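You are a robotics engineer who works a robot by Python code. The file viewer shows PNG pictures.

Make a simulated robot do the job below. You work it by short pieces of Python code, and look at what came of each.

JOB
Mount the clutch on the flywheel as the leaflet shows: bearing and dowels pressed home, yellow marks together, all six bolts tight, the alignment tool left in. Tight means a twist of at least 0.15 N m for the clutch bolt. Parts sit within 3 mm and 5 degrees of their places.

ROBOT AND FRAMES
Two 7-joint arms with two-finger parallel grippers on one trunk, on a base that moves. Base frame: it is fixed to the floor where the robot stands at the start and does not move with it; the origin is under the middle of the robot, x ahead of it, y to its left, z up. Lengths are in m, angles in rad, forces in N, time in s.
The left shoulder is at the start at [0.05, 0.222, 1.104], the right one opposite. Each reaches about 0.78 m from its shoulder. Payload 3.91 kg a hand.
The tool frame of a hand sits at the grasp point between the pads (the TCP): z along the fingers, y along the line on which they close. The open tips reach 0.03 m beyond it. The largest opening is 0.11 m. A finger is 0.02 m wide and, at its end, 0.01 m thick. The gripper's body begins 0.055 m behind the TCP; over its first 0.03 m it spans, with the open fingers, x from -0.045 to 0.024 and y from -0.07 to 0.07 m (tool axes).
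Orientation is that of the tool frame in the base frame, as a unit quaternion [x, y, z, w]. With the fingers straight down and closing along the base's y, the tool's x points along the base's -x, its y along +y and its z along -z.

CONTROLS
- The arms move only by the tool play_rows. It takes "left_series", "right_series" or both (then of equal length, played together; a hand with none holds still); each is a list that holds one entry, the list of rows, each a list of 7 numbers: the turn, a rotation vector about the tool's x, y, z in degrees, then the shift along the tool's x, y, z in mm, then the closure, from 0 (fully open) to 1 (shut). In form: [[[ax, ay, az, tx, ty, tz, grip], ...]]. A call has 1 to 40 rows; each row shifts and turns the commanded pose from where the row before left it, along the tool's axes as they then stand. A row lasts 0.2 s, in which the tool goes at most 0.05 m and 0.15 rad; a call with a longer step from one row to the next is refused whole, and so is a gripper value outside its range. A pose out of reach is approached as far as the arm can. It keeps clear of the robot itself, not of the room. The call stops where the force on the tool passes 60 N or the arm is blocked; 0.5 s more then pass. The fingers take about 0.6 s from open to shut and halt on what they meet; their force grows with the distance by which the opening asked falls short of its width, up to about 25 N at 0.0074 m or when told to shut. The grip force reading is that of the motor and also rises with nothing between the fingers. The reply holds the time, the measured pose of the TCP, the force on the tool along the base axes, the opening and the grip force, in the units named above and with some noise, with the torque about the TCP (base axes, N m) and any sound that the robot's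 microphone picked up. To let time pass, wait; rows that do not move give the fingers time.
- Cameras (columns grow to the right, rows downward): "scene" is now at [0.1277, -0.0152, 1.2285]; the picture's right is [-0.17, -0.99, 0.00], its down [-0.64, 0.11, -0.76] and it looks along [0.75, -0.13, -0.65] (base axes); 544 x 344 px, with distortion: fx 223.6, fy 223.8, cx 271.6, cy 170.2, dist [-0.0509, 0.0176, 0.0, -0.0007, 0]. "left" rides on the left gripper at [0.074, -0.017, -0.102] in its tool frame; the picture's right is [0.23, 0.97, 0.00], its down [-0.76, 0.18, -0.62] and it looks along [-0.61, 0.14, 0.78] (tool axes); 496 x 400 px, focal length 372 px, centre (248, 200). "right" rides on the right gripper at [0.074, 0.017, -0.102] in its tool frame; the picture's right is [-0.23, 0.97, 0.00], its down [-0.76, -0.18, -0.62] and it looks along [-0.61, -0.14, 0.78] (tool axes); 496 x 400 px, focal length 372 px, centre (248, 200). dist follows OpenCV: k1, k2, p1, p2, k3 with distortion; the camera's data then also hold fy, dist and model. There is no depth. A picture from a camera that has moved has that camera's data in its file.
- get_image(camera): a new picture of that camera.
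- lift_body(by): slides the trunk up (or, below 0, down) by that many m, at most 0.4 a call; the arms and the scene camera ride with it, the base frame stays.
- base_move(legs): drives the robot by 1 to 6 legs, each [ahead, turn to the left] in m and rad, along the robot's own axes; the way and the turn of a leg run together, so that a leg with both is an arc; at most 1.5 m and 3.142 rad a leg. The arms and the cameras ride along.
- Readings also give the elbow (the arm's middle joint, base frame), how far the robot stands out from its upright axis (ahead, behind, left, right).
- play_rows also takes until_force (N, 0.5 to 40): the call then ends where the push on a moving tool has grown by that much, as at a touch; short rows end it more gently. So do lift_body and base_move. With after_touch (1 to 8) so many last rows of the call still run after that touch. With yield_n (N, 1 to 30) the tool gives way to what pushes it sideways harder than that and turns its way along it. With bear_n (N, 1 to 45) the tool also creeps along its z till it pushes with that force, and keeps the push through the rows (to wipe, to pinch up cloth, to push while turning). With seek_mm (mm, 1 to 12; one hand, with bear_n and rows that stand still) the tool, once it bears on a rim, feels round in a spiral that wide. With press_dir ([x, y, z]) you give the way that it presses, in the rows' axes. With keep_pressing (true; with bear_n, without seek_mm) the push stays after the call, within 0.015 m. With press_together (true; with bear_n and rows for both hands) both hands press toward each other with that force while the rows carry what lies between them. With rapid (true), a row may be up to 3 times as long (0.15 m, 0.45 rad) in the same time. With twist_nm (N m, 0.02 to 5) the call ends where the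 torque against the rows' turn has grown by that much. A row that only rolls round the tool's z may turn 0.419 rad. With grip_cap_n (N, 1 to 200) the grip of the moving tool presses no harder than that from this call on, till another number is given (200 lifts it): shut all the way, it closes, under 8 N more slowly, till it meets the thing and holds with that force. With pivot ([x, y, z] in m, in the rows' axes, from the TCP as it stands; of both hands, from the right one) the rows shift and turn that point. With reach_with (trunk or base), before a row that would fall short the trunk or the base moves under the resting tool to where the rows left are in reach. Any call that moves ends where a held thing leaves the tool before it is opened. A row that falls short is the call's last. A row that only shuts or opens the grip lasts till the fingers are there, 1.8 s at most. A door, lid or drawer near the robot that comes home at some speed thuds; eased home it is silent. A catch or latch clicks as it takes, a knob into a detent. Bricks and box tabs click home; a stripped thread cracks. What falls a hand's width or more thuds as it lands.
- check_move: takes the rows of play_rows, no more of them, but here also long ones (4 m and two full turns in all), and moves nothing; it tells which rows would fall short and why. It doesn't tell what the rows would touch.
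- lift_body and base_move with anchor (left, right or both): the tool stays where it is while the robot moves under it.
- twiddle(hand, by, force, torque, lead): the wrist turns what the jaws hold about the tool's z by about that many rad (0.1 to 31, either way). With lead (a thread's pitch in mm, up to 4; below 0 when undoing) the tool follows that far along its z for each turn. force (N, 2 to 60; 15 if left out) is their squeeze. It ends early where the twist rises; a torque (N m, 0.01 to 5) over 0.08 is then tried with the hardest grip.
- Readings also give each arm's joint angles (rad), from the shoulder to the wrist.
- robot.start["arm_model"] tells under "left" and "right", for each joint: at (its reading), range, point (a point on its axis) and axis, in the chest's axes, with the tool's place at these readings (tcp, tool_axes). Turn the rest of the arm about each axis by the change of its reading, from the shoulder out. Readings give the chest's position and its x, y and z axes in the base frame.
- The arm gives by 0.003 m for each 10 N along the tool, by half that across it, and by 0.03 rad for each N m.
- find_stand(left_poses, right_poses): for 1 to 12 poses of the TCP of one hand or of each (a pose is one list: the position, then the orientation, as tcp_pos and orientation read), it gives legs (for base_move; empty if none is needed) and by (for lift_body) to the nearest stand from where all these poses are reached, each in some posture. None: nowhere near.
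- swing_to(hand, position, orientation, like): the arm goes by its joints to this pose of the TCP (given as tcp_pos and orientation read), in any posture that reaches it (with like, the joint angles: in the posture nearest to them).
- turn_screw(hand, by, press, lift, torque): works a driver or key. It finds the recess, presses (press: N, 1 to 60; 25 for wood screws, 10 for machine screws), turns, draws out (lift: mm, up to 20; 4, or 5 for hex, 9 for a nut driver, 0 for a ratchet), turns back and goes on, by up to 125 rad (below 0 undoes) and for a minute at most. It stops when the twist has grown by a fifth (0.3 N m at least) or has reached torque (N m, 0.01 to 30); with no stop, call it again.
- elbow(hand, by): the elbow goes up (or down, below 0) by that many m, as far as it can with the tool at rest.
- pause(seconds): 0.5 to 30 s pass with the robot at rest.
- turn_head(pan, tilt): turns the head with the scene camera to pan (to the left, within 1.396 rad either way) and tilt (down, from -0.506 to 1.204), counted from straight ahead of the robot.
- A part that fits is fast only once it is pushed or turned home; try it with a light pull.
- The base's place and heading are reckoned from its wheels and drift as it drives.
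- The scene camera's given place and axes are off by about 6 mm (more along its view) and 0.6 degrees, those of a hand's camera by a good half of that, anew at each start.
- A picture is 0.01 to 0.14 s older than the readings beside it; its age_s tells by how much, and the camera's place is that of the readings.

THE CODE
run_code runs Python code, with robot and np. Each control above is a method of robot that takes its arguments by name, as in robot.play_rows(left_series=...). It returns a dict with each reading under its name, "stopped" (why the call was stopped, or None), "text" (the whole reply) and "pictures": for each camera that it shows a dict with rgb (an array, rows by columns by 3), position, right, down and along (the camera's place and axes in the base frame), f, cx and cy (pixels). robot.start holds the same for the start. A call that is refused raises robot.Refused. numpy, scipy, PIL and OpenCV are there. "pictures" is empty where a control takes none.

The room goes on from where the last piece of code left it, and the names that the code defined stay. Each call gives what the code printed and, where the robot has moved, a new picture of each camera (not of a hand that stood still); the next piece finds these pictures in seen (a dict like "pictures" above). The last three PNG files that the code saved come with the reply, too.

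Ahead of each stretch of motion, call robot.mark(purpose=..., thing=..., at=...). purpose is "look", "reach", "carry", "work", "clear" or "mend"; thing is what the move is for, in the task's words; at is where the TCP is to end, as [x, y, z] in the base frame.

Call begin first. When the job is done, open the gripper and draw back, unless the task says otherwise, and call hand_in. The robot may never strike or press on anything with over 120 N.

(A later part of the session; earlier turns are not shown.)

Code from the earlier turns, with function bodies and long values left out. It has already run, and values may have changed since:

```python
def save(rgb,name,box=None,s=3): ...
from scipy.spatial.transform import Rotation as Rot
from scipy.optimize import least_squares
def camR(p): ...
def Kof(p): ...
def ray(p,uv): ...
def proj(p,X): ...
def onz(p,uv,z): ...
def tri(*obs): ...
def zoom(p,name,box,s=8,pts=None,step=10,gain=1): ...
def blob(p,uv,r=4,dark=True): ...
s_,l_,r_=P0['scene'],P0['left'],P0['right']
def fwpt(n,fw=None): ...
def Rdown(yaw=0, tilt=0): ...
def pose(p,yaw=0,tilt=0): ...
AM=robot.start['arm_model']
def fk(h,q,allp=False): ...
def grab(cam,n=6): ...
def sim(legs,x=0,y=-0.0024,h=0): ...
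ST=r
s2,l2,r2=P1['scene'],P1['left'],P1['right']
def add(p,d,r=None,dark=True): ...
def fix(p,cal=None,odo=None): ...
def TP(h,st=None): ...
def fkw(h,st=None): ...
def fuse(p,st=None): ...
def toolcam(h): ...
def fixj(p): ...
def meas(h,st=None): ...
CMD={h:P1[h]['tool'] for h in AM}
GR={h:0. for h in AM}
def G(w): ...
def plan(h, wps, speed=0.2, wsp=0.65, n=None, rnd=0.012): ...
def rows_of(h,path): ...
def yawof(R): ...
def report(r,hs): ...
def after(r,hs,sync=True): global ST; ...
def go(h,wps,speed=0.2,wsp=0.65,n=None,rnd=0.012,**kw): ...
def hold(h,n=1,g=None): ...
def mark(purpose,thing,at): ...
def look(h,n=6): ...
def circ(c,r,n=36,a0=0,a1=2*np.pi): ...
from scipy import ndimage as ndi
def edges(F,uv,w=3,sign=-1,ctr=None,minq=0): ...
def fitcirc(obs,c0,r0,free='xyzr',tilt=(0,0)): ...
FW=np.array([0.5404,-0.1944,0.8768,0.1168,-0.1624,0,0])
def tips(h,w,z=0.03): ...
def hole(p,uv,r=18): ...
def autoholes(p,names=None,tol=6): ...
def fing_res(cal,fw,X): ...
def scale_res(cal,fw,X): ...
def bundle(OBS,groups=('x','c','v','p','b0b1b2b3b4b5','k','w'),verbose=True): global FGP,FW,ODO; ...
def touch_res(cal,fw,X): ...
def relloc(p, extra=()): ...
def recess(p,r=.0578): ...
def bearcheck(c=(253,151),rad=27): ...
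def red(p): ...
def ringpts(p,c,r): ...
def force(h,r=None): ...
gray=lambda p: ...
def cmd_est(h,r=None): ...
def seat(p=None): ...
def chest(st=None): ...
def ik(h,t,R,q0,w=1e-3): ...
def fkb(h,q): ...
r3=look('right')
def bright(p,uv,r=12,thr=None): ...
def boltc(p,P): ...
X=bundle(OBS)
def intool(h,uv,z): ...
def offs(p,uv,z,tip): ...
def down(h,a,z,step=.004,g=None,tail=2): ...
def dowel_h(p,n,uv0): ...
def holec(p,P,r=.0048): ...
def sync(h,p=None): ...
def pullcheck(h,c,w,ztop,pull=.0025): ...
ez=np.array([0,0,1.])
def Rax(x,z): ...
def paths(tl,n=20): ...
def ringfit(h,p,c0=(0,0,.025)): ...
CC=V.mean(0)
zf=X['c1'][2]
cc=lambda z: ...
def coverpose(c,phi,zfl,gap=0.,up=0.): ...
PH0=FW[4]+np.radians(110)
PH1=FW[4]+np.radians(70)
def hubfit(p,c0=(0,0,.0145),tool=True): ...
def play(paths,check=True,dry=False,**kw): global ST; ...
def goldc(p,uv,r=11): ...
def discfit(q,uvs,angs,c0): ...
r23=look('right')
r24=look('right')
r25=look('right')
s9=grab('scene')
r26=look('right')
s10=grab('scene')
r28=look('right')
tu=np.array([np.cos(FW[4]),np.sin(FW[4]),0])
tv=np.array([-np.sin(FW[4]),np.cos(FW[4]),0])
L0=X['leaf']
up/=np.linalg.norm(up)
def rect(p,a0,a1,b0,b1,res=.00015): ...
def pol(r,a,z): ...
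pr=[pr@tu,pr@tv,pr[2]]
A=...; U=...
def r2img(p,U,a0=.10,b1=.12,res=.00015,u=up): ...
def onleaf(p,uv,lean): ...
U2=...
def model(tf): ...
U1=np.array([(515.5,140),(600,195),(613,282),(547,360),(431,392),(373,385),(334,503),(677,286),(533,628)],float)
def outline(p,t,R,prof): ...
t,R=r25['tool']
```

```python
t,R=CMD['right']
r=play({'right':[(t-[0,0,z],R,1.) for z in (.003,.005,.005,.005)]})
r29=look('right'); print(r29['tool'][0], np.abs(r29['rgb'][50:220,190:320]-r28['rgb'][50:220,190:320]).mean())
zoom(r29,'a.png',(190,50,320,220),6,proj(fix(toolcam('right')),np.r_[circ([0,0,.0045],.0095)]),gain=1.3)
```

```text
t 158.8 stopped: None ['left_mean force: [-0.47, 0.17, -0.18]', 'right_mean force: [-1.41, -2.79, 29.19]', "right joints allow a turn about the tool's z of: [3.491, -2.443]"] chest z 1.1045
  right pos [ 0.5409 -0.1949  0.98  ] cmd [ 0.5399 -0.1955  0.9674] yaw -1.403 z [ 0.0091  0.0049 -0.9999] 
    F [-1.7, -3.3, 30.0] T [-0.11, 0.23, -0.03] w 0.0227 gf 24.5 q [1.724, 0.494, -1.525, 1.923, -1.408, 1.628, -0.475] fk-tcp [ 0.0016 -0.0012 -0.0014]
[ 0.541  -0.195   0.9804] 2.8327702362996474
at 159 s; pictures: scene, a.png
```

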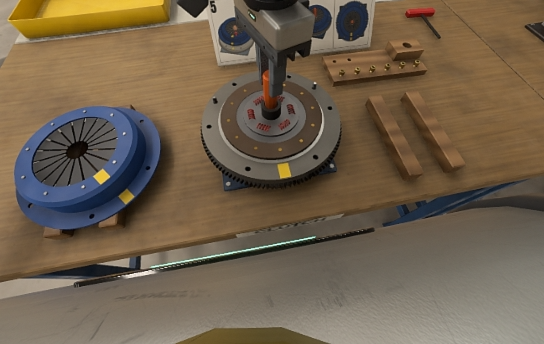

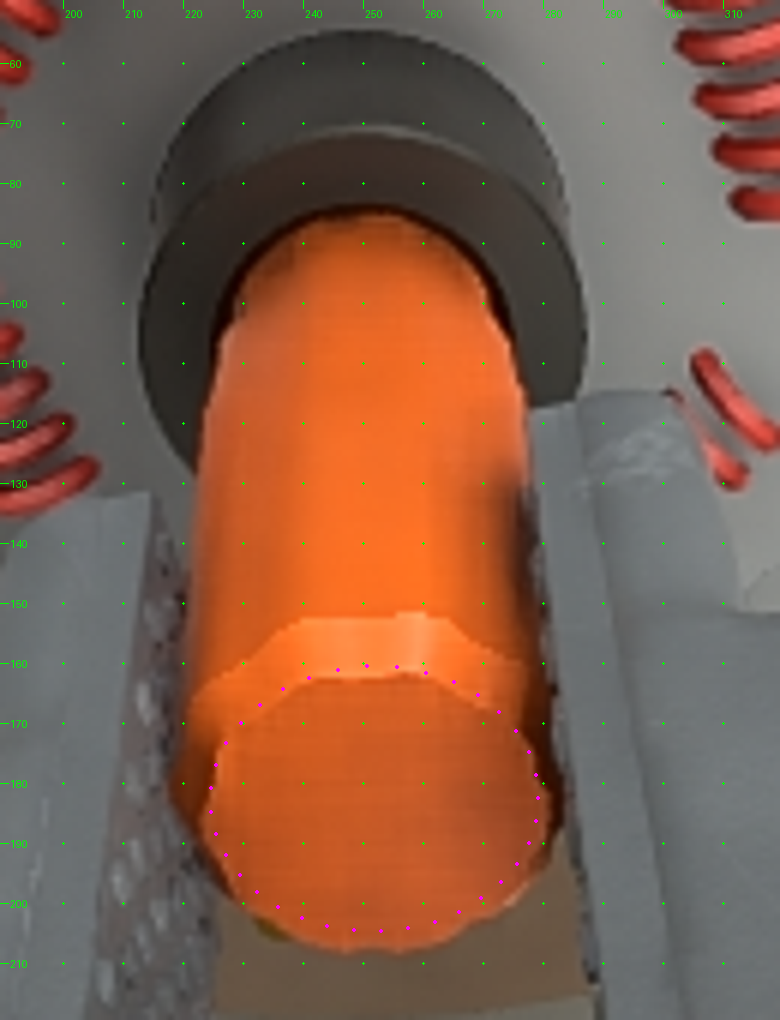

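```python
t,R=CMD['right']; t=np.r_[t[:2],.980]
sbR,RsR=coverpose(CC,PH0+np.pi,zf,.015,.05)
mark('clear','alignment tool',t+[0,0,.05])
r=play({'right':[(t-[0,0,.005],R,1.),(t,R,1.),(t,R,G(.04)),(t+[0,0,.003],R,G(.045)),(t+[0,0,.02],R,G(.05)),(t+[0,0,.042],R,G(.055)),(t+[0,0,.055],R,G(.06))]})
r30=sync('right')
mark('reach','cover',sbR)
r=go('right',[(sbR+[-.01,-.06,.085],None,0.),(sbR+[0,0,.02],RsR,0.),(sbR,None,None)],speed=.17)
r31=look('right'); l26=look('left'); s12=grab('scene')
q=np.array(ST['right_joint angles']); print(fkb('right',q)[2][3:6])
q2,e=ik('right',*coverpose(CC,PH0+np.pi,zf),q); print(q2,fkb('right',q2)[2][3:6])
save(r30['rgb'],'a.png',(0,0,496,300),2.5)
```

```text
t 161.0 stopped: None ["right joints allow a turn about the tool's z of: [4.189, -2.443]"] chest z 1.1063
  right pos [ 0.5403 -0.1943  1.0354] cmd [ 0.5399 -0.1955  1.035 ] yaw -1.404 z [ 0.0054  0.0057 -1.    ] 
    F [0.4, -0.1, -0.1] T [-0.05, -0.01, 0.02] w 0.0598 gf 0.0 q [1.812, 0.478, -1.445, 1.869, -1.297, 1.723, -0.487] fk-tcp [-0.0012  0.0004 -0.0006]
t 163.7 stopped: None ["right joints allow a turn about the tool's z of: [4.363, -2.269]"] chest z 1.1063
  right pos [0.608  0.026  0.9401] cmd [0.6092 0.0266 0.9419] yaw -1.383 z [-0.0926  0.4909 -0.8663] 
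    F [0.7, 0.3, -0.5] T [0.0, 0.0, -0.01] w 0.1097 gf 0.0 q [1.461, -0.026, -1.429, 1.304, -1.407, 1.255, -0.651] fk-tcp [-0.0014  0.0009  0.0011]
[[ 0.4874 -0.3191  1.0765]
 [ 0.5438 -0.2439  1.0838]
 [ 0.6249 -0.0669  1.1052]]
[ 1.3807 -0.0715 -1.4888  1.248  -1.4605  1.1802 -0.6813] [[ 0.4848 -0.3048  1.0521]
 [ 0.5415 -0.2295  1.0506]
 [ 0.6241 -0.052   1.0564]]
at 164 s; pictures: scene, right, a.png
```

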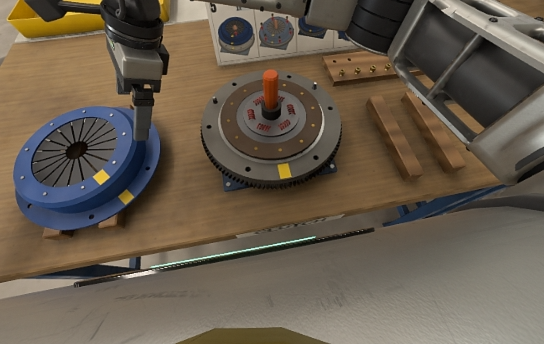

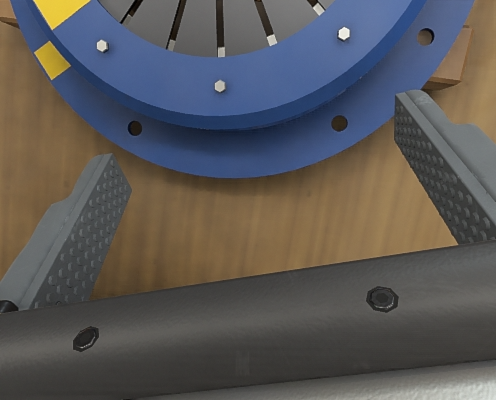

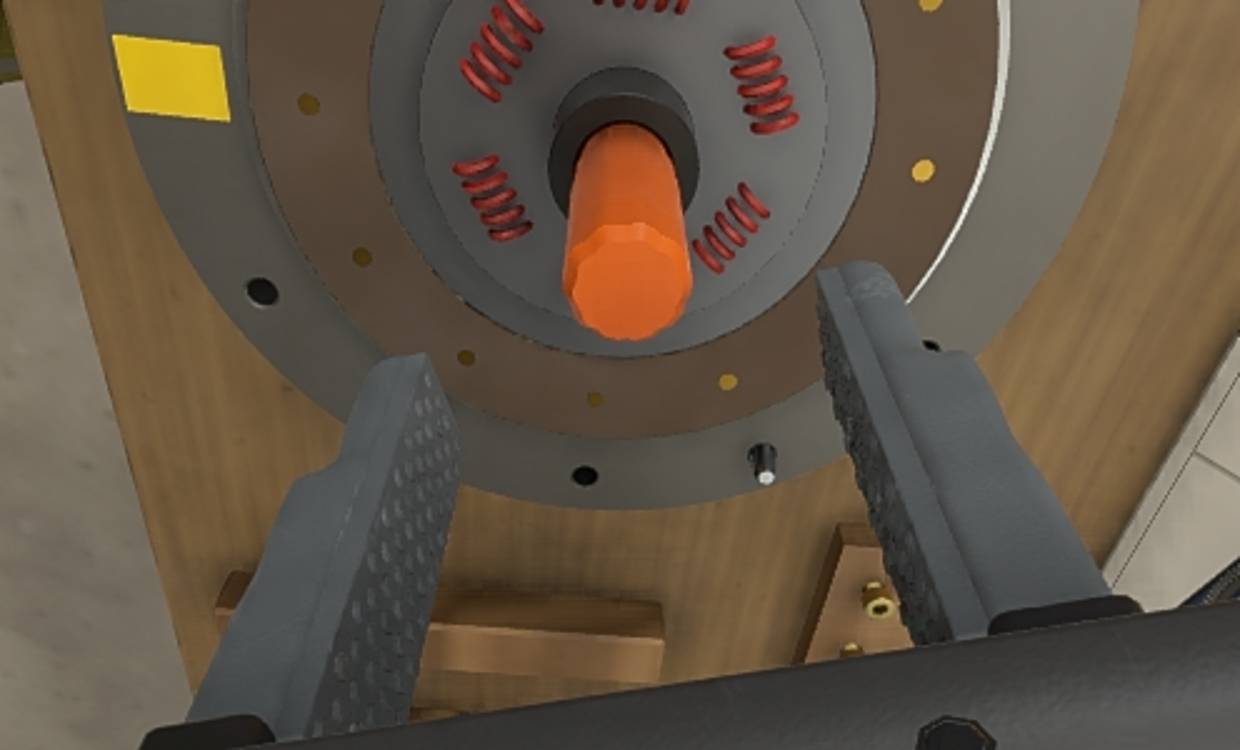

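```python
CY=np.radians(30.65)  # cover's forward direction (mark is at 180)
CM={('r',a):np.array(pol(.085,a,.0387)) for a in range(0,360,40)}
CM.update({('h',a):np.array(pol(.117,a,0)) for a in (30,60,90,150,210,270,300,330)})
def blue(p):
    a=np.asarray(p['rgb'],float); return (a[...,2]-a[...,0])/(a[...,2]+a[...,0]+20)
def coverobs(p,c,Rc,q=None,tol=9):
    q=q or fix(p); F=blue(p); out=[]
    for k,P in CM.items():
        uv=proj(q,c+Rc.apply(P))
        if not(12<uv[0]<484 and 12<uv[1]<215): continue
        u,v=int(uv[0]),int(uv[1]); r=20; x0,y0=max(u-r,0),max(v-r,0); w=F[y0:v+r+1,x0:u+r+1]; hi=np.percentile(w,70)
        if hi<.15: continue
        lab,n=ndi.label(w<hi*.45)
        for l in range(1,n+1):
            m=ndi.binary_fill_holes(lab==l)
            if m.sum()<40 or m[0].any() or m[-1].any() or m[:,0].any() or m[:,-1].any(): continue
            cm=np.array(ndi.center_of_mass(m))[::-1]+[x0,y0]
            if np.linalg.norm(cm-uv)<tol: out.append((k,cm if k[0]=='h' else cm)); break
    return out
def coverfit(p,c,Rc,q=None,tilt=.004):
    q=q or fix(p); ob=coverobs(p,c,Rc,q); P=np.array([CM[k]-[0,0,.0007*(k[0]=='r')] for k,_ in ob]); U=np.array([u for _,u in ob])
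    f=lambda v: np.r_[((proj(q,c+v[:3]+(Rot.from_rotvec(v[3:])*Rc).apply(P))-U)/.3).ravel(),v[3:5]/tilt,v[:3]/.01]
    s=least_squares(f,np.zeros(6),x_scale=.001); print(p['cam'],[k for k,_ in ob],'d',s.x,'max res',np.abs(s.fun).max().round(1))
    return c+s.x[:3],Rot.from_rotvec(s.x[3:])*Rc
c0=np.r_[CC[:2],zf]; Rc0=Rot.from_euler('z',CY)
cl,_=coverfit(l26,c0,Rc0); cr,_=coverfit(r31,c0,Rc0)
sync('left',l26); sync('right',r31); print(CMD['left'][0],CMD['right'][0])
tl,Rl=coverpose(cl,PH0,cl[2],.004); tr,Rr=coverpose(cr,PH0+np.pi,cr[2],.004)
mark('reach','cover',tr)
r=robot.elbow(hand='right',by=0.07); after(r,['right'],False); print(r['right_elbow'])
```

```text
left [('r', 40), ('r', 80), ('r', 120), ('h', 30), ('h', 60), ('h', 90)] d [ 0.0013  0.0003 -0.0005 -0.0011  0.0031 -0.0005] max res 5.0
right [('r', 200), ('r', 240), ('r', 280), ('h', 210), ('h', 270), ('h', 300)] d [ 0.0022  0.001  -0.0016 -0.0044  0.0003 -0.0014] max res 6.3
[0.5652 0.2742 0.942 ] [0.6083 0.0257 0.9401]
t 164.7 stopped: None [] chest z 1.1063
  right pos [0.608  0.0261 0.9401] cmd [0.6083 0.0257 0.9401] yaw -1.384 z [-0.0928  0.4907 -0.8664] 
    F [-0.8, -0.5, 0.3] T [-0.02, 0.01, 0.02] w 0.1097 gf 0.0 q [1.723, -0.035, -1.777, 1.304, -1.012, 1.002, -0.754] fk-tcp [-0.0015  0.0011  0.0009]
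[0.4876, -0.3167, 1.1437]
at 165 s; pictures: scene
```

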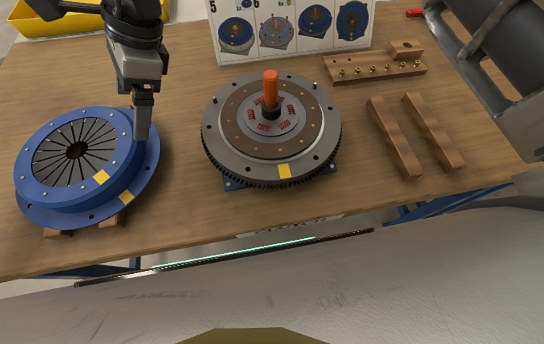

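```python
cm=(cl+cr)/2; cm[2]=zf-.0003
tl,Rl=coverpose(cm,PH0,cm[2],.004); tr,Rr=coverpose(cm,PH0+np.pi,cm[2],.004)
o=np.array([np.cos(PH0),np.sin(PH0),0])
pl=plan('left',[(tl+o*.003+[0,0,.012],Rl,0.),(tl,None,None)],n=6,speed=.06,rnd=.003); pr=plan('right',[(tr-o*.003+[0,0,.012],Rr,0.),(tr,None,None)],n=6,speed=.06,rnd=.003)
r=play({'left':pl+pl[-1:]*2,'right':pr+pr[-1:]*2}); print(r['right_elbow'])
l27=look('left'); r32=look('right')
coverfit(l27,c0,Rc0); coverfit(r32,c0,Rc0)
zoom(l27,'a.png',(0,0,496,280),3,proj(fix(l27),np.r_[[cm+Rc0.apply(v) for v in CM.values()],circ(cm,.13,120),circ(cm+[0,0,.031],.104,120)]))
zoom(r32,'b.png',(0,0,496,280),3,proj(fix(r32),np.r_[[cm+Rc0.apply(v) for v in CM.values()],circ(cm,.13,120),circ(cm+[0,0,.031],.104,120)]))
```

```text
t 166.3 stopped: None ['left_mean force: [-0.02, -0.22, 0.09]', 'right_mean force: [-0.17, -0.02, 0.39]', "left joints allow a turn about the tool's z of: [1.92, -4.014]", "right joints allow a turn about the tool's z of: [4.363, -2.269]"] chest z 1.1064
  left pos [0.5659 0.2666 0.8913] cmd [0.5661 0.2658 0.8916] yaw 1.756 z [ 0.0899 -0.4879 -0.8683] 
    F [0.4, 0.0, -0.2] T [0.01, -0.01, -0.02] w 0.1079 gf 0.0 q [2.142, 1.847, -2.192, 1.967, -1.274, 1.316, -1.105] fk-tcp [-0.0003  0.0008  0.0005]
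  right pos [0.609  0.0391 0.8923] cmd [0.609  0.0381 0.8916] yaw -1.384 z [-0.0936  0.4911 -0.8661] 
    F [-0.1, -0.7, 0.0] T [-0.02, -0.03, 0.02] w 0.1097 gf 0.0 q [1.628, -0.089, -1.824, 1.244, -1.061, 0.941, -0.778] fk-tcp [-0.0019  0.0002 -0.0001]
[0.4902, -0.303, 1.1186]
left [('r', 40), ('r', 80), ('r', 120), ('h', 30), ('h', 60), ('h', 90)] d [ 0.0009  0.0006 -0.0005 -0.0038  0.0053 -0.0008] max res 7.8
right [('r', 200), ('r', 240), ('r', 280), ('h', 270), ('h', 300)] d [ 0.001   0.0013 -0.0007 -0.0066  0.0112  0.0003] max res 2.8
at 166 s; pictures: scene, right, left, a.png, b.png
```

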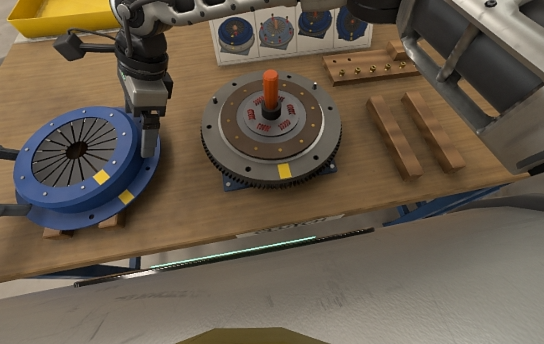

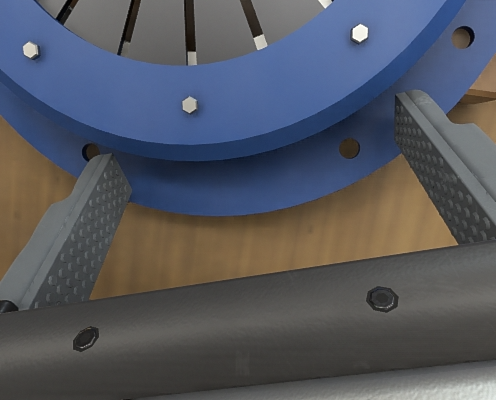

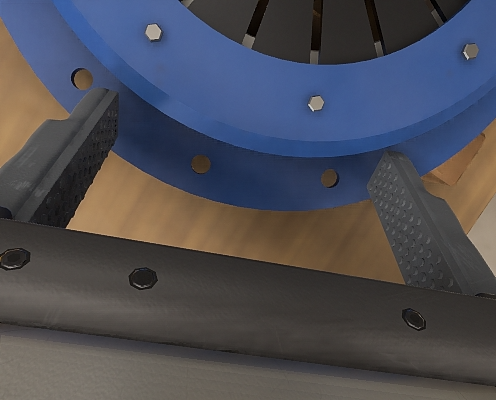

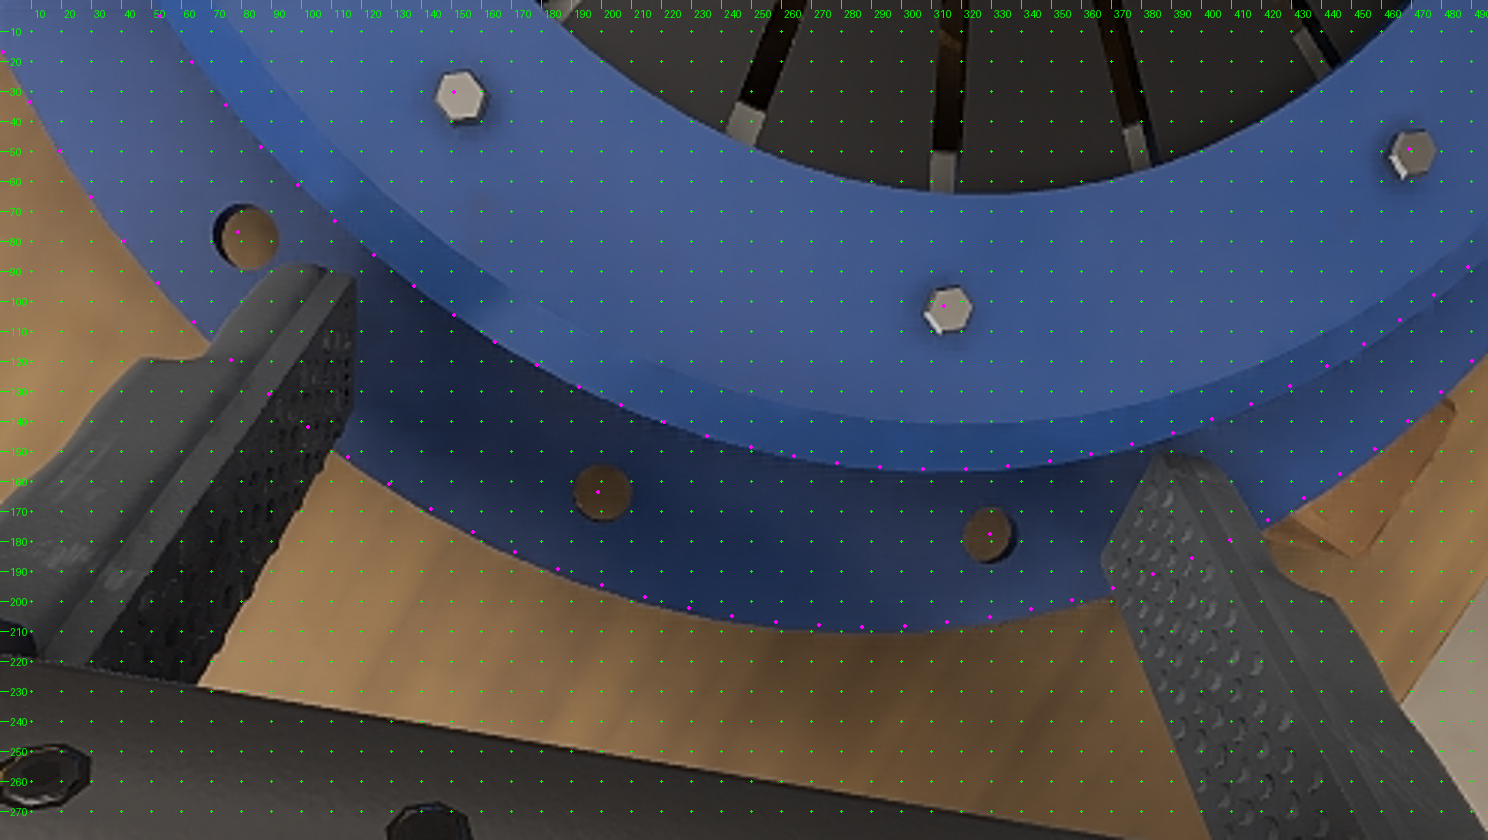

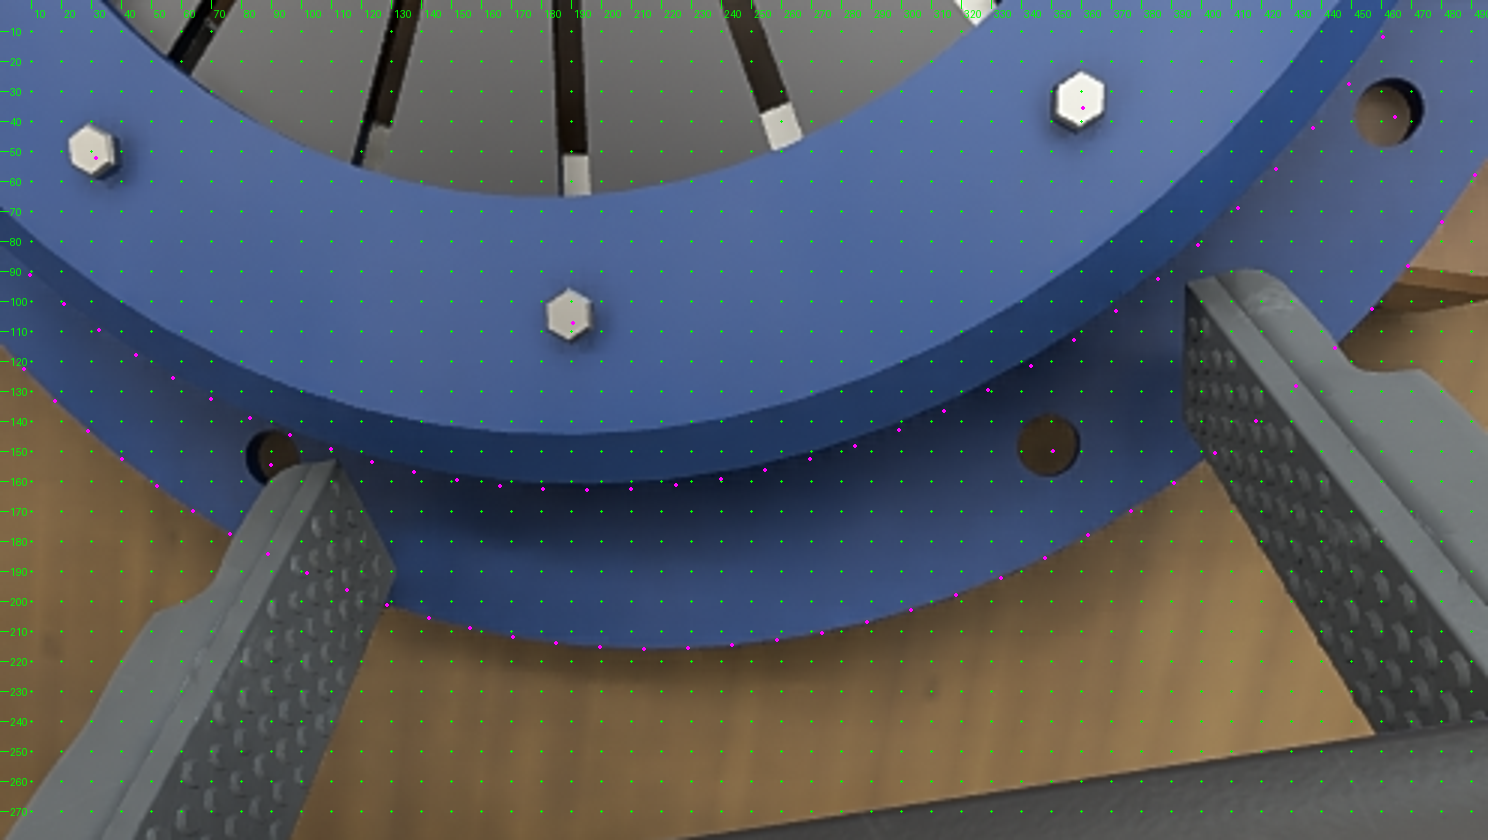

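```python
def rigid(center,steps):
    # steps: list of (shift, rotvec) of the cover about its centre, from the present commanded poses
    out={}
    for h in AM:
        t,R=CMD[h]; out[h]=[(center+np.array(d)+Rot.from_rotvec(w).apply(t-center),Rot.from_rotvec(w)*R,GR[h]) for d,w in steps]
    return out
D=np.r_[FW[:2]-cm[:2],0]; dy=FW[4]-CY
steps=[([0,0,z],[0,0,0]) for z in np.linspace(.03,.15,5)]+[(D*s+[0,0,.15],[0,0,dy*s]) for s in np.linspace(.1,1,10)]+[(D+[0,0,z],[0,0,dy]) for z in np.linspace(.12,.025,5)]
play(rigid(cm,steps),dry=True)
mark('reach','cover',tr+.004*o)
r=play({'left':[(tl-o*k,Rl,0.) for k in (.003,.005,.007,.007,.007)],'right':[(tr+o*k,Rr,0.) for k in (.003,.005,.007,.007,.007)]})
def piv(c):
    t,R=meas('right'); return [float(v) for v in R.inv().apply(np.array(c)-t)]
r=play({'left':hold('left',8),'right':hold('right',8)},bear_n=38,press_together=True,pivot=piv(cm+[0,0,.017]))
print(r['text'])
```

```text
CHECK 20 every row is in reach
t 167.4 stopped: None ['left_mean force: [-1.6, 5.13, 0.4]', 'right_mean force: [0.41, -4.76, 0.34]', "left joints allow a turn about the tool's z of: [1.92, -4.014]", "right joints allow a turn about the tool's z of: [4.189, -2.269]"] chest z 1.1064
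  left pos [0.5667 0.2622 0.8911] cmd [0.5674 0.2589 0.8916] yaw 1.760 z [ 0.0889 -0.4843 -0.8704] 
    F [-1.8, 4.9, 0.7] T [0.09, 0.03, -0.02] w 0.1084 gf 1.4 q [2.138, 1.838, -2.194, 1.977, -1.278, 1.306, -1.084] fk-tcp [-0.0012  0.0016  0.0007]
  right pos [0.6072 0.0436 0.8922] cmd [0.6077 0.045  0.8916] yaw -1.379 z [-0.0955  0.4847 -0.8694] 
    F [-0.2, -5.5, -0.8] T [-0.09, -0.01, 0.14] w 0.1098 gf 0.6 q [1.63, -0.105, -1.824, 1.232, -1.063, 0.948, -0.775] fk-tcp [-0.0002 -0.0007  0.0007]
t 169.2 stopped: None ['left_mean force: [-9.64, 33.99, 1.59]', 'right_mean force: [0.76, -29.73, 1.49]', "left joints allow a turn about the tool's z of: [1.92, -4.014]", "right joints allow a turn about the tool's z of: [4.014, -2.269]"] chest z 1.1063
  left pos [0.5675 0.2605 0.891 ] cmd [0.5702 0.25   0.8867] yaw 1.765 z [ 0.0793 -0.451  -0.889 ] 
    F [-11.4, 40.9, 2.4] T [0.8, 0.29, -0.11] w 0.1103 gf 5.2 q [2.126, 1.812, -2.187, 1.99, -1.306, 1.309, -1.038] fk-tcp [-0.001   0.0009  0.0002]
  right pos [0.6093 0.0441 0.8924] cmd [0.6088 0.0532 0.8888] yaw -1.369 z [-0.094   0.4497 -0.8882] 
    F [2.0, -33.7, 1.7] T [-0.73, -0.04, 0.69] w 0.1099 gf 1.1 q [1.637, -0.134, -1.827, 1.196, -1.068, 0.986, -0.778] fk-tcp [-0.001   0.0008  0.    ]
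clock: 169.2
left_tcp_pos: [0.568, 0.26, 0.8909]
left_orientation: [0.751, -0.617, 0.179, 0.154]
left_ft_force: [-11.4, 40.9, 2.4]
left_mean force: [-9.64, 33.99, 1.59]
left_torque: [0.8, 0.29, -0.11]
left_gripper_width: 0.1103
left_grasp_force: 5.2
left_joint angles: [2.126, 1.812, -2.187, 1.99, -1.306, 1.309, -1.038]
left_elbow: [0.2795, 0.4374, 1.0686]
right_tcp_pos: [0.6098, 0.0437, 0.8924]
right_orientation: [0.614, 0.753, 0.149, -0.183]
right_ft_force: [2.0, -33.7, 1.7]
right_mean force: [0.76, -29.73, 1.49]
right_torque: [-0.73, -0.04, 0.69]
right_gripper_width: 0.1099
right_grasp_force: 1.1
right_joint angles: [1.637, -0.134, -1.827, 1.196, -1.068, 0.986, -0.778]
right_elbow: [0.4902, -0.29, 1.1217]
left joints allow a turn about the tool's z of: [1.92, -4.014]
right joints allow a turn about the tool's z of: [4.014, -2.269]
trunk travel left (down, up): [-0.348, 0.134]
robot x, y, heading: [0.1842, -0.0657, -0.17]
stands out: [0.485, 0.293, 0.573, 0.293]
chest position: [0.1802, -0.0674, 1.1063]
chest axes: [[0.9849, -0.1729, 0.0012], [0.1729, 0.9849, -0.0003], [-0.0012, 0.0005, 1.0]]
head pan, tilt: [-0.171, 1.098]
at 169 s; pictures: scene, right, left
```

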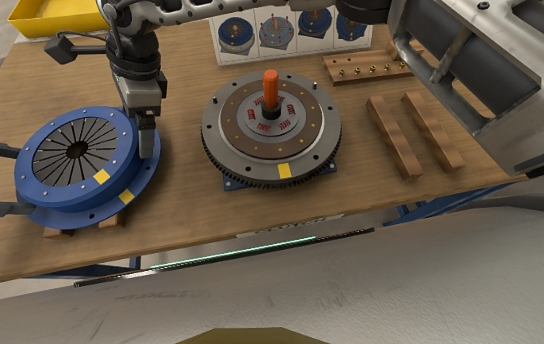

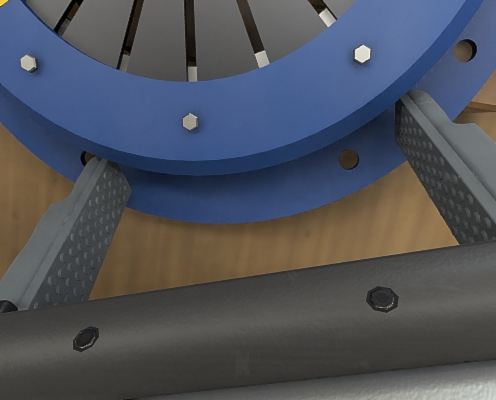

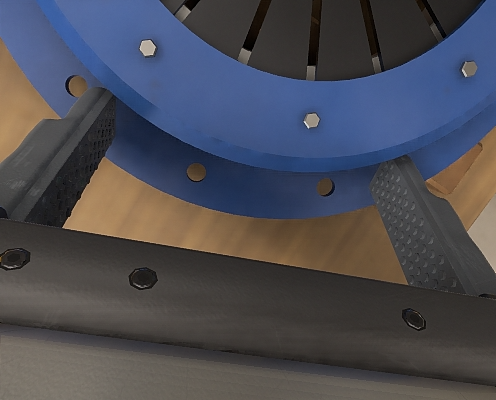

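```python
CMD['left']=(tl-o*.0235,Rl); CMD['right']=(tr+o*.0235,Rr)
def both(paths,**kw):
    r=play(paths,check=False,**kw)
    if not r['stopped']:
        for h,p in paths.items(): CMD[h]=p[-1][:2]
    return r
l28=look('left'); r33=look('right')
def feats(p,c,Rc): print(p['cam'],[(k,u.round(1).tolist()) for k,u in coverobs(p,c,Rc,tol=14)])
feats(l28,cm,Rc0); feats(r33,cm,Rc0)
mark('carry','cover',coverpose(FW,PH1+np.pi,.882)[0])
r=both(rigid(cm,[([0,0,z],[0,0,0]) for z in (.002,.006,.011,.016,.02,.022,.022,.022,.022)]),bear_n=40,press_together=True,pivot=piv(cm+[0,0,.017]))
l29=look('left'); r34=look('right'); c1=cm+[0,0,meas('left')[0][2]-.891]
feats(l29,c1,Rc0); feats(r34,c1,Rc0)
```

```text
left [(('r', 40), [147.4, 48.0]), (('r', 80), [311.1, 120.0]), (('r', 120), [468.8, 68.5]), (('h', 60), [195.7, 171.8]), (('h', 90), [324.1, 186.4])]
right [(('r', 200), [28.2, 62.5]), (('r', 240), [189.8, 121.6]), (('r', 280), [361.8, 53.8]), (('h', 270), [347.6, 158.6]), (('h', 300), [463.1, 51.1])]
t 171.5 stopped: None ['left_mean force: [-3.93, 19.75, 10.44]', 'right_mean force: [3.42, -19.31, 5.16]', "left joints allow a turn about the tool's z of: [1.92, -4.014]", "right joints allow a turn about the tool's z of: [4.014, -2.269]"] chest z 1.1064
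  left pos [0.5712 0.2422 0.9207] cmd [0.5727 0.2351 0.9139] yaw 1.763 z [ 0.0967 -0.4718 -0.8764] 
    F [-4.1, 18.0, 15.8] T [0.47, 0.1, -0.01] w 0.1083 gf 0.8 q [2.14, 1.789, -2.124, 2.025, -1.264, 1.332, -0.979] fk-tcp [-0.0003 -0.0011 -0.0008]
  right pos [0.6062 0.0615 0.9215] cmd [0.605  0.068  0.9171] yaw -1.383 z [-0.0884  0.4791 -0.8733] 
    F [2.8, -14.6, 12.1] T [-0.39, -0.06, 0.02] w 0.1097 gf 0.7 q [1.674, -0.164, -1.785, 1.18, -1.044, 0.998, -0.744] fk-tcp [-0.0006 -0.0012 -0.0002]
left [(('r', 40), [146.7, 104.8])]
right []
at 171 s; pictures: scene, right, left
```

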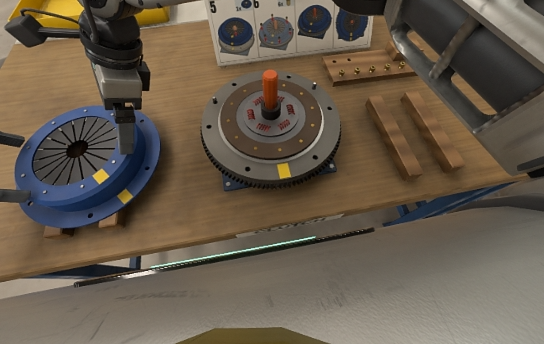

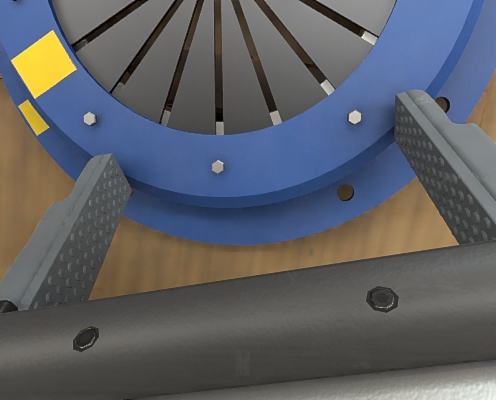

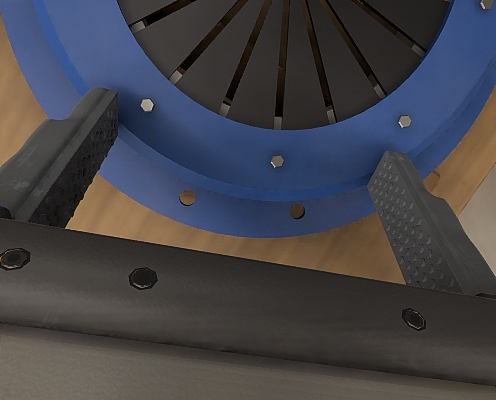

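```python
for h in AM:
    t,R=meas(h); CMD[h]=(t-np.array(ST[h+'_ft_force'])*.00048,Rl if h=='left' else Rr); CMD[h][0][2]=.9136
print(CMD)
mark('mend','cover',tr)
pl=plan('left',[(CMD['left'][0]+o*.015+[0,0,.008],None,None),(tl+o*.006+[0,0,.022],None,None)],n=4); pr=plan('right',[(CMD['right'][0]-o*.015+[0,0,.008],None,None),(tr-o*.006+[0,0,.022],None,None)],n=4)
r=play({'left':pl,'right':pr})
l30=sync('left'); r35=sync('right'); print(CMD['left'][0],CMD['right'][0],[(CMD[h][1].inv()*Q).magnitude() for h,Q in (('left',Rl),('right',Rr))])
cl,_=coverfit(l30,c0,Rc0); cr,_=coverfit(r35,c0,Rc0)
```

```text
{'left': (array([0.5732, 0.2336, 0.9136]), Rotation.from_matrix(array([[ 0.1602, -0.9827,  0.0925],
                            [-0.8511, -0.185 , -0.4914],
                            [ 0.5   , -0.    , -0.866 ]]))), 'right': (array([0.6049, 0.0685, 0.9136]), Rotation.from_matrix(array([[-0.1602,  0.9827, -0.0925],
                            [ 0.8511,  0.185 ,  0.4914],
                            [ 0.5   , -0.    , -0.866 ]])))}
t 172.7 stopped: None ["left joints allow a turn about the tool's z of: [1.92, -4.014]", "right joints allow a turn about the tool's z of: [4.363, -2.269]"] chest z 1.1059
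  left pos [0.5626 0.2752 0.9146] cmd [0.5626 0.2752 0.9146] yaw 1.757 z [ 0.089  -0.4886 -0.868 ] 
    F [0.1, -0.4, 0.2] T [-0.03, -0.02, 0.0] w 0.108 gf 0.1 q [2.117, 1.862, -2.086, 1.967, -1.244, 1.395, -1.094] fk-tcp [-0.0006 -0.0008 -0.0014]
  right pos [0.6089 0.0329 0.9147] cmd [0.6101 0.0322 0.9136] yaw -1.385 z [-0.0919  0.491  -0.8663] 
    F [-0.2, -0.4, -0.4] T [-0.01, 0.02, -0.01] w 0.1096 gf 0.1 q [1.665, -0.059, -1.789, 1.276, -1.054, 0.977, -0.763] fk-tcp [-0.0011 -0.0001  0.0009]
[0.5631 0.275  0.9144] [0.609  0.0326 0.9152] [0.0, 0.0]
Traceback (most recent call last):
  File "code87", line 9, in <module>
    cl,_=coverfit(l30,c0,Rc0); cr,_=coverfit(r35,c0,Rc0)
         ~~~~~~~~^^^^^^^^^^^^
  File "code83", line 24, in coverfit
    s=least_squares(f,np.zeros(6),x_scale=.001); print(p['cam'],[k for k,_ in ob],'d',s.x,'max res',np.abs(s.fun).max().round(1))
  File "code83", line 23, in <lambda>
    f=lambda v: np.r_[((proj(q,c+v[:3]+(Rot.from_rotvec(v[3:])*Rc).apply(P))-U)/.3).ravel(),v[3:5]/tilt,v[:3]/.01]
                                       ~~~~~~~~~~~~~~~~~~~~~~~~~~~~~~~~~^^^
ValueError: Expected input of shape (3,) or (P, 3), got (0,).
at 173 s; pictures: scene, right, left
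```

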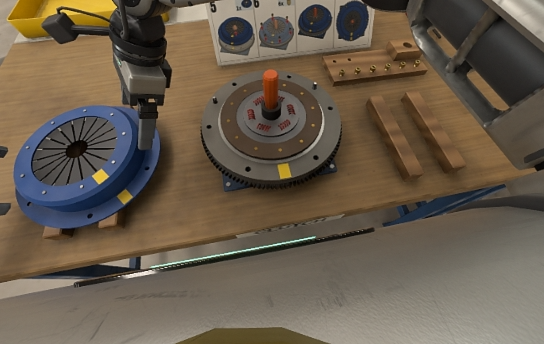

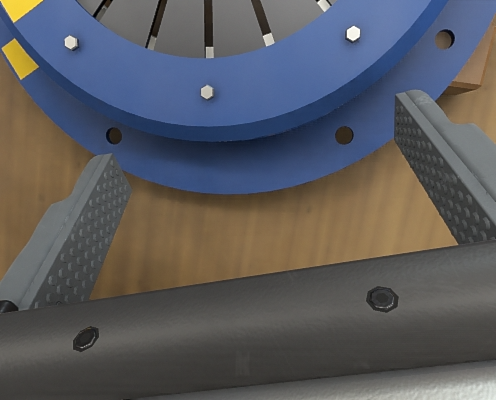

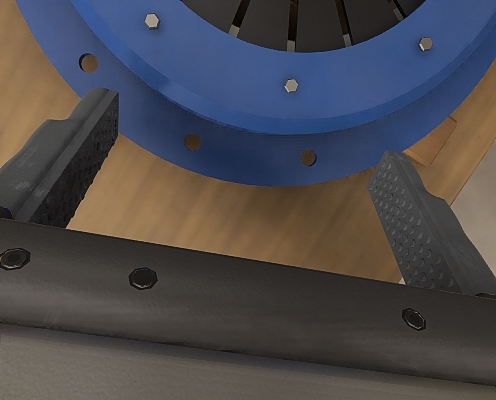

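```python
def coverobs(p,c,Rc,q=None,tol=22):
    q=q or fix(p); F=blue(p); out=[]
    for k,P in CM.items():
        uv=proj(q,c+Rc.apply(P))
        if not(12<uv[0]<484 and 8<uv[1]<215): continue
        u,v=int(uv[0]),int(uv[1]); r=14+int(tol); x0,y0=max(u-r,0),max(v-r,0); w=F[y0:v+r+1,x0:u+r+1]; g=np.asarray(p['rgb'],float)[y0:v+r+1,x0:u+r+1,2]; hi=np.percentile(w,70)
        if hi<.15: continue
        lab,n=ndi.label((w<hi*.45)|((g<0.45*np.median(g[w>hi*.8])) if k[0]=='h' else False))
        for l in range(1,n+1):
            m=ndi.binary_fill_holes(lab==l)
            if m.sum()<40 or m[0].any() or m[-1].any() or m[:,0].any() or m[:,-1].any(): continue
            cm_=np.array(ndi.center_of_mass(m))[::-1]+[x0,y0]
            if np.linalg.norm(cm_-uv)<tol: out.append((k,cm_)); break
    return out
cl,Rcl=coverfit(l30,c0,Rc0); cr,Rcr=coverfit(r35,c0,Rc0)
coverfit(l27,c0,Rc0); coverfit(r32,c0,Rc0);coverfit(l28,c0,Rc0); coverfit(r33,c0,Rc0)
for p in (l28,r33):
    t,R=p['tool']; print([ (round(np.linalg.norm((t+R.apply([x,y,z])-cm)[:2]),4),round((t+R.apply([x,y,z]))[2]-zf,4)) for x,y,z in [(.01,.055,.03),(.01,-.055,.03),(-.01,.055,.03)]])
```

```text
left [('r', 40), ('r', 80), ('r', 120), ('h', 30), ('h', 60), ('h', 90)] d [ 0.0033  0.0022  0.     -0.0024  0.0041 -0.0189] max res 5.5
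right [('r', 200), ('r', 240), ('r', 280), ('h', 210), ('h', 270), ('h', 300)] d [ 0.0041  0.0022 -0.0003 -0.0016  0.001  -0.02  ] max res 5.4
left [('r', 40), ('r', 80), ('r', 120), ('h', 30), ('h', 60), ('h', 90)] d [ 0.0009  0.0006 -0.0002 -0.0035  0.0034 -0.0009] max res 6.0
right [('r', 200), ('r', 240), ('r', 280), ('h', 270), ('h', 300)] d [ 0.0012  0.0014 -0.0003 -0.0031  0.0069 -0.0001] max res 1.7
left [('r', 40), ('r', 80), ('r', 120), ('h', 60), ('h', 90)] d [ 0.0022  0.0007  0.0008 -0.0082 -0.0057 -0.0016] max res 3.6
right [('r', 200), ('r', 240), ('r', 280), ('h', 270), ('h', 300)] d [ 0.0015  0.0008  0.0004  0.0003  0.0074 -0.0011] max res 1.9
[(np.float64(0.1031), np.float64(0.0157)), (np.float64(0.1041), np.float64(0.0146)), (np.float64(0.1186), np.float64(0.0066))]
[(np.float64(0.1031), np.float64(0.0169)), (np.float64(0.1036), np.float64(0.0171)), (np.float64(0.1186), np.float64(0.0077))]
at 173 s; pictures: none, as the robot has not moved
```

```python
cm=(cl+cr)/2; cm[2]=zf; CY1=CY-.0195; Rc1=Rot.from_euler('z',CY1)
tl,Rl=coverpose(cm,PH0,zf,0,-.003); tr,Rr=coverpose(cm,PH0+np.pi,zf,0,-.003)
mark('reach','cover',tr)
seq=[(-.007,.014),(-.005,.005),(-.003,.001),(0,0),(.005,0),(.011,0),(.017,0),(.021,0),(.021,0),(.021,0),(.021,0)]
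r=both({'left':[(tl-o*k+[0,0,z],Rl,0.) for k,z in seq],'right':[(tr+o*k+[0,0,z],Rr,0.) for k,z in seq]})
def contact(c=None,Rc=None):
    c=cm if c is None else c; Rc=Rc1 if Rc is None else Rc; out=[]
    for h in AM:
        p=look(h); cc_,Q=coverfit(p,c,Rc,tilt=.02); t,R=p['tool']; out.append((cc_,Q,p))
        print('   tips over flange',[round(1000*Q.inv().apply(t+R.apply([.01,y,.03])-cc_)[2],1) for y in (.055,-.055)],[u.round(1).tolist() for k,u in coverobs(p,cc_,Q) if k in (('r',80),('h',60),('r',240),('h',270))])
    return out
contact()
r=both(rigid(cm,[([0,0,z],[0,0,0]) for z in (.002,.004,.004,.004,.004)]))
contact();
```

```text
t 174.9 stopped: None ['left_mean force: [-12.42, 47.19, 2.32]', 'right_mean force: [1.22, -43.56, 2.85]', "left joints allow a turn about the tool's z of: [1.92, -4.014]", "right joints allow a turn about the tool's z of: [4.014, -2.269]"] chest z 1.1054
  left pos [0.569  0.2598 0.8869] cmd [0.5727 0.2428 0.8889] yaw 1.765 z [ 0.0765 -0.4445 -0.8925] 
    F [-13.3, 47.0, 3.3] T [0.95, 0.31, -0.17] w 0.1104 gf 4.9 q [2.059, 1.789, -2.15, 1.983, -1.297, 1.278, -1.044] fk-tcp [-0.0004  0.0002 -0.0004]
  right pos [0.6107 0.045  0.8874] cmd [0.6063 0.0642 0.8889] yaw -1.372 z [-0.0926  0.4426 -0.8919] 
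    F [0.2, -42.9, 2.6] T [-0.87, -0.12, 0.63] w 0.1103 gf 0.5 q [1.621, -0.145, -1.824, 1.176, -1.087, 0.995, -0.777] fk-tcp [-0.0004 -0.0003 -0.0023]
left [('r', 40), ('r', 80), ('r', 120), ('h', 30), ('h', 60), ('h', 90)] d [-0.0001 -0.0015 -0.     -0.0075  0.0054 -0.    ] max res 5.9
   tips over flange [np.float64(12.3), np.float64(11.8)] [[308.8, 120.8], [190.6, 171.3]]
right [('r', 200), ('r', 240), ('r', 280), ('h', 270), ('h', 300)] d [-0.0004 -0.0005  0.0004 -0.0005  0.0095  0.0021] max res 1.9
   tips over flange [np.float64(12.0), np.float64(11.4)] [[182.2, 122.9], [346.2, 162.0]]
t 176.0 stopped: None ['left_mean force: [-9.01, 45.27, -5.82]', 'right_mean force: [2.88, -41.71, -4.05]', "left joints allow a turn about the tool's z of: [1.92, -4.014]", "right joints allow a turn about the tool's z of: [4.014, -2.269]"] chest z 1.1062
  left pos [0.5708 0.2595 0.8883] cmd [0.5727 0.2428 0.8929] yaw 1.767 z [ 0.0827 -0.4383 -0.895 ] 
    F [-8.4, 45.7, -5.6] T [1.18, 0.14, -0.15] w 0.1103 gf 5.2 q [2.058, 1.789, -2.143, 1.991, -1.307, 1.278, -1.033] fk-tcp [-0.0015  0.0004 -0.    ]
  right pos [0.6118 0.0451 0.8875] cmd [0.6063 0.0642 0.8929] yaw -1.373 z [-0.0897  0.4358 -0.8956] 
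    F [3.8, -41.4, -3.5] T [-1.0, -0.2, 0.67] w 0.1103 gf 1.5 q [1.627, -0.147, -1.824, 1.176, -1.089, 1.0, -0.773] fk-tcp [-0.0007 -0.0003  0.0011]
left [('r', 40), ('r', 80), ('r', 120), ('h', 30), ('h', 60), ('h', 90)] d [ 0.0023 -0.0019  0.0003 -0.0092  0.0034  0.0012] max res 5.5
   tips over flange [np.float64(12.5), np.float64(12.6)] [[307.8, 121.0], [190.6, 170.9]]
right [('r', 240), ('r', 280), ('h', 270), ('h', 300)] d [ 0.0013 -0.0012  0.0006  0.0015  0.0123 -0.0013] max res 1.9
   tips over flange [np.float64(12.2), np.float64(11.2)] [[182.5, 123.5], [345.9, 161.7]]
at 176 s; pictures: scene, right, left
```

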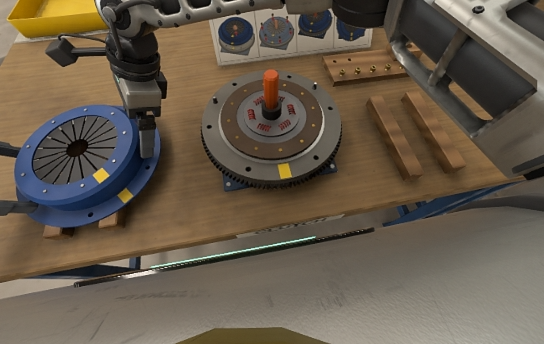

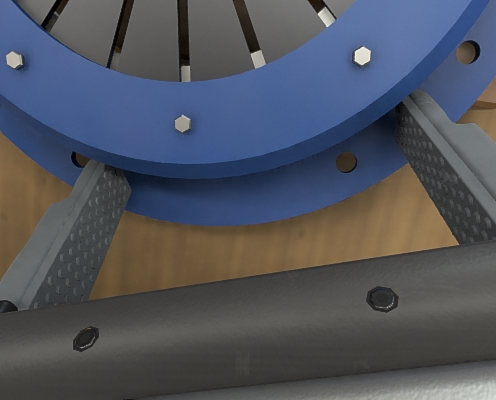

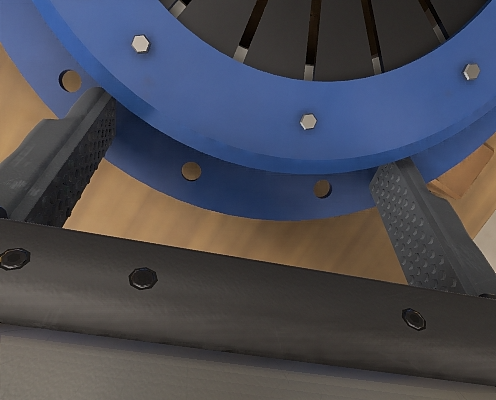

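```python
r=both(rigid(cm,[([0,0,z],[0,0,0]) for z in (.002,.004,.004,.004)]))
contact();
```

```text
t 176.9 stopped: None ['left_mean force: [-9.53, 43.8, -3.14]', 'right_mean force: [4.53, -42.21, -10.14]', "left joints allow a turn about the tool's z of: [1.92, -4.014]", "right joints allow a turn about the tool's z of: [4.014, -2.269]"] chest z 1.1063
  left pos [0.5699 0.2584 0.8927] cmd [0.5727 0.2428 0.8969] yaw 1.773 z [ 0.0838 -0.44   -0.8941] 
    F [-10.8, 43.1, -4.0] T [1.11, 0.11, 0.09] w 0.1104 gf 5.5 q [2.061, 1.792, -2.129, 1.997, -1.302, 1.29, -1.021] fk-tcp [-0.      0.0004  0.0011]
  right pos [0.6123 0.0443 0.8889] cmd [0.6063 0.0642 0.8969] yaw -1.372 z [-0.0876  0.4281 -0.8995] 
    F [4.2, -41.7, -9.9] T [-1.17, -0.28, 0.65] w 0.1103 gf 1.3 q [1.632, -0.152, -1.826, 1.171, -1.091, 1.007, -0.77] fk-tcp [ 0.0001  0.0006 -0.0003]
left [('r', 40), ('r', 80), ('r', 120), ('h', 30), ('h', 60), ('h', 90)] d [ 0.002  -0.0024 -0.0001 -0.0091  0.004   0.0003] max res 5.1
   tips over flange [np.float64(17.3), np.float64(17.3)] [[301.9, 120.6], [188.8, 168.5]]
right [('r', 240), ('r', 280), ('h', 270), ('h', 300)] d [ 0.0021 -0.0016  0.0009  0.0017  0.0119 -0.0016] max res 1.7
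   tips over flange [np.float64(13.1), np.float64(12.0)] [[183.1, 124.0], [345.1, 161.0]]
at 177 s; pictures: scene, left
```

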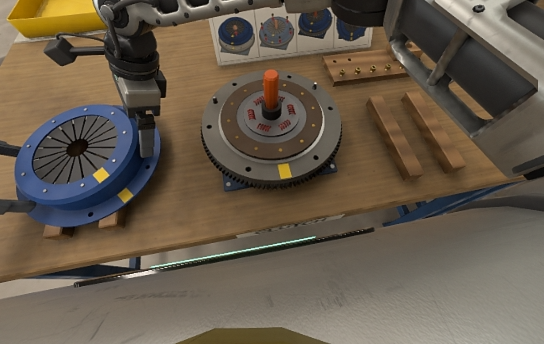

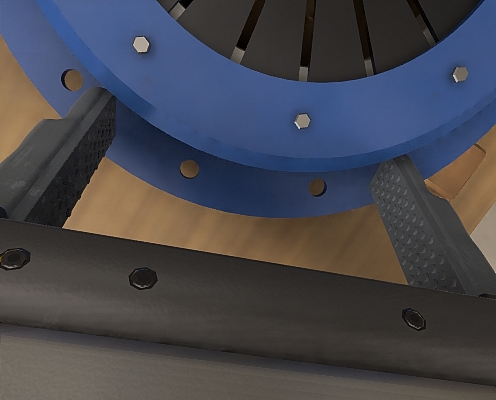

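```python
for i in range(2):
    t,R=CMD['left']
    r=both({'left':[(t+[0,0,.002],R,0.)]*3,'right':hold('right',3)})
contact();
```

```text
t 177.6 stopped: None ['left_mean force: [-9.57, 43.47, -7.85]', 'right_mean force: [4.55, -42.21, -9.51]', "left joints allow a turn about the tool's z of: [1.92, -4.014]", "right joints allow a turn about the tool's z of: [4.014, -2.269]"] chest z 1.1062
  left pos [0.5714 0.2585 0.8932] cmd [0.5727 0.2428 0.8989] yaw 1.770 z [ 0.0843 -0.4382 -0.8949] 
    F [-10.0, 44.2, -7.7] T [1.15, 0.04, 0.0] w 0.1103 gf 4.9 q [2.061, 1.789, -2.128, 1.997, -1.304, 1.29, -1.021] fk-tcp [-0.0014  0.0001  0.0002]
  right pos [0.6132 0.0438 0.8892] cmd [0.6063 0.0642 0.8969] yaw -1.376 z [-0.0867  0.4276 -0.8998] 
    F [4.0, -41.6, -9.4] T [-1.16, -0.22, 0.58] w 0.1103 gf 1.0 q [1.634, -0.15, -1.826, 1.171, -1.091, 1.007, -0.768] fk-tcp [ 0.0008 -0.      0.    ]
t 178.3 stopped: None ['left_mean force: [-9.8, 43.39, -2.75]', 'right_mean force: [5.38, -42.29, -9.56]', "left joints allow a turn about the tool's z of: [1.92, -4.014]", "right joints allow a turn about the tool's z of: [4.014, -2.269]"] chest z 1.1064
  left pos [0.5716 0.2584 0.896 ] cmd [0.5727 0.2428 0.9009] yaw 1.772 z [ 0.0839 -0.4411 -0.8935] 
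    F [-9.0, 43.3, -2.9] T [1.02, 0.24, 0.03] w 0.1104 gf 5.1 q [2.063, 1.791, -2.121, 1.995, -1.297, 1.299, -1.018] fk-tcp [-0.0023  0.001   0.0006]
  right pos [0.6131 0.0446 0.889 ] cmd [0.6063 0.0642 0.8969] yaw -1.376 z [-0.0879  0.4282 -0.8994] 
    F [4.5, -43.2, -8.2] T [-1.12, -0.28, 0.53] w 0.1103 gf 1.0 q [1.632, -0.152, -1.826, 1.169, -1.089, 1.007, -0.768] fk-tcp [-0.0003 -0.0004  0.    ]
left [('r', 40), ('r', 80), ('r', 120), ('h', 30), ('h', 60), ('h', 90)] d [ 0.0036 -0.0026  0.     -0.0095  0.0037 -0.0051] max res 5.1
   tips over flange [np.float64(21.1), np.float64(21.0)] [[298.5, 120.1], [188.4, 167.0]]
right [('r', 240), ('r', 280), ('h', 270), ('h', 300)] d [ 0.0028 -0.0015  0.0008  0.0018  0.0123 -0.0049] max res 1.6
   tips over flange [np.float64(13.4), np.float64(12.5)] [[183.3, 124.1], [345.1, 161.1]]
at 178 s; pictures: scene, left
```

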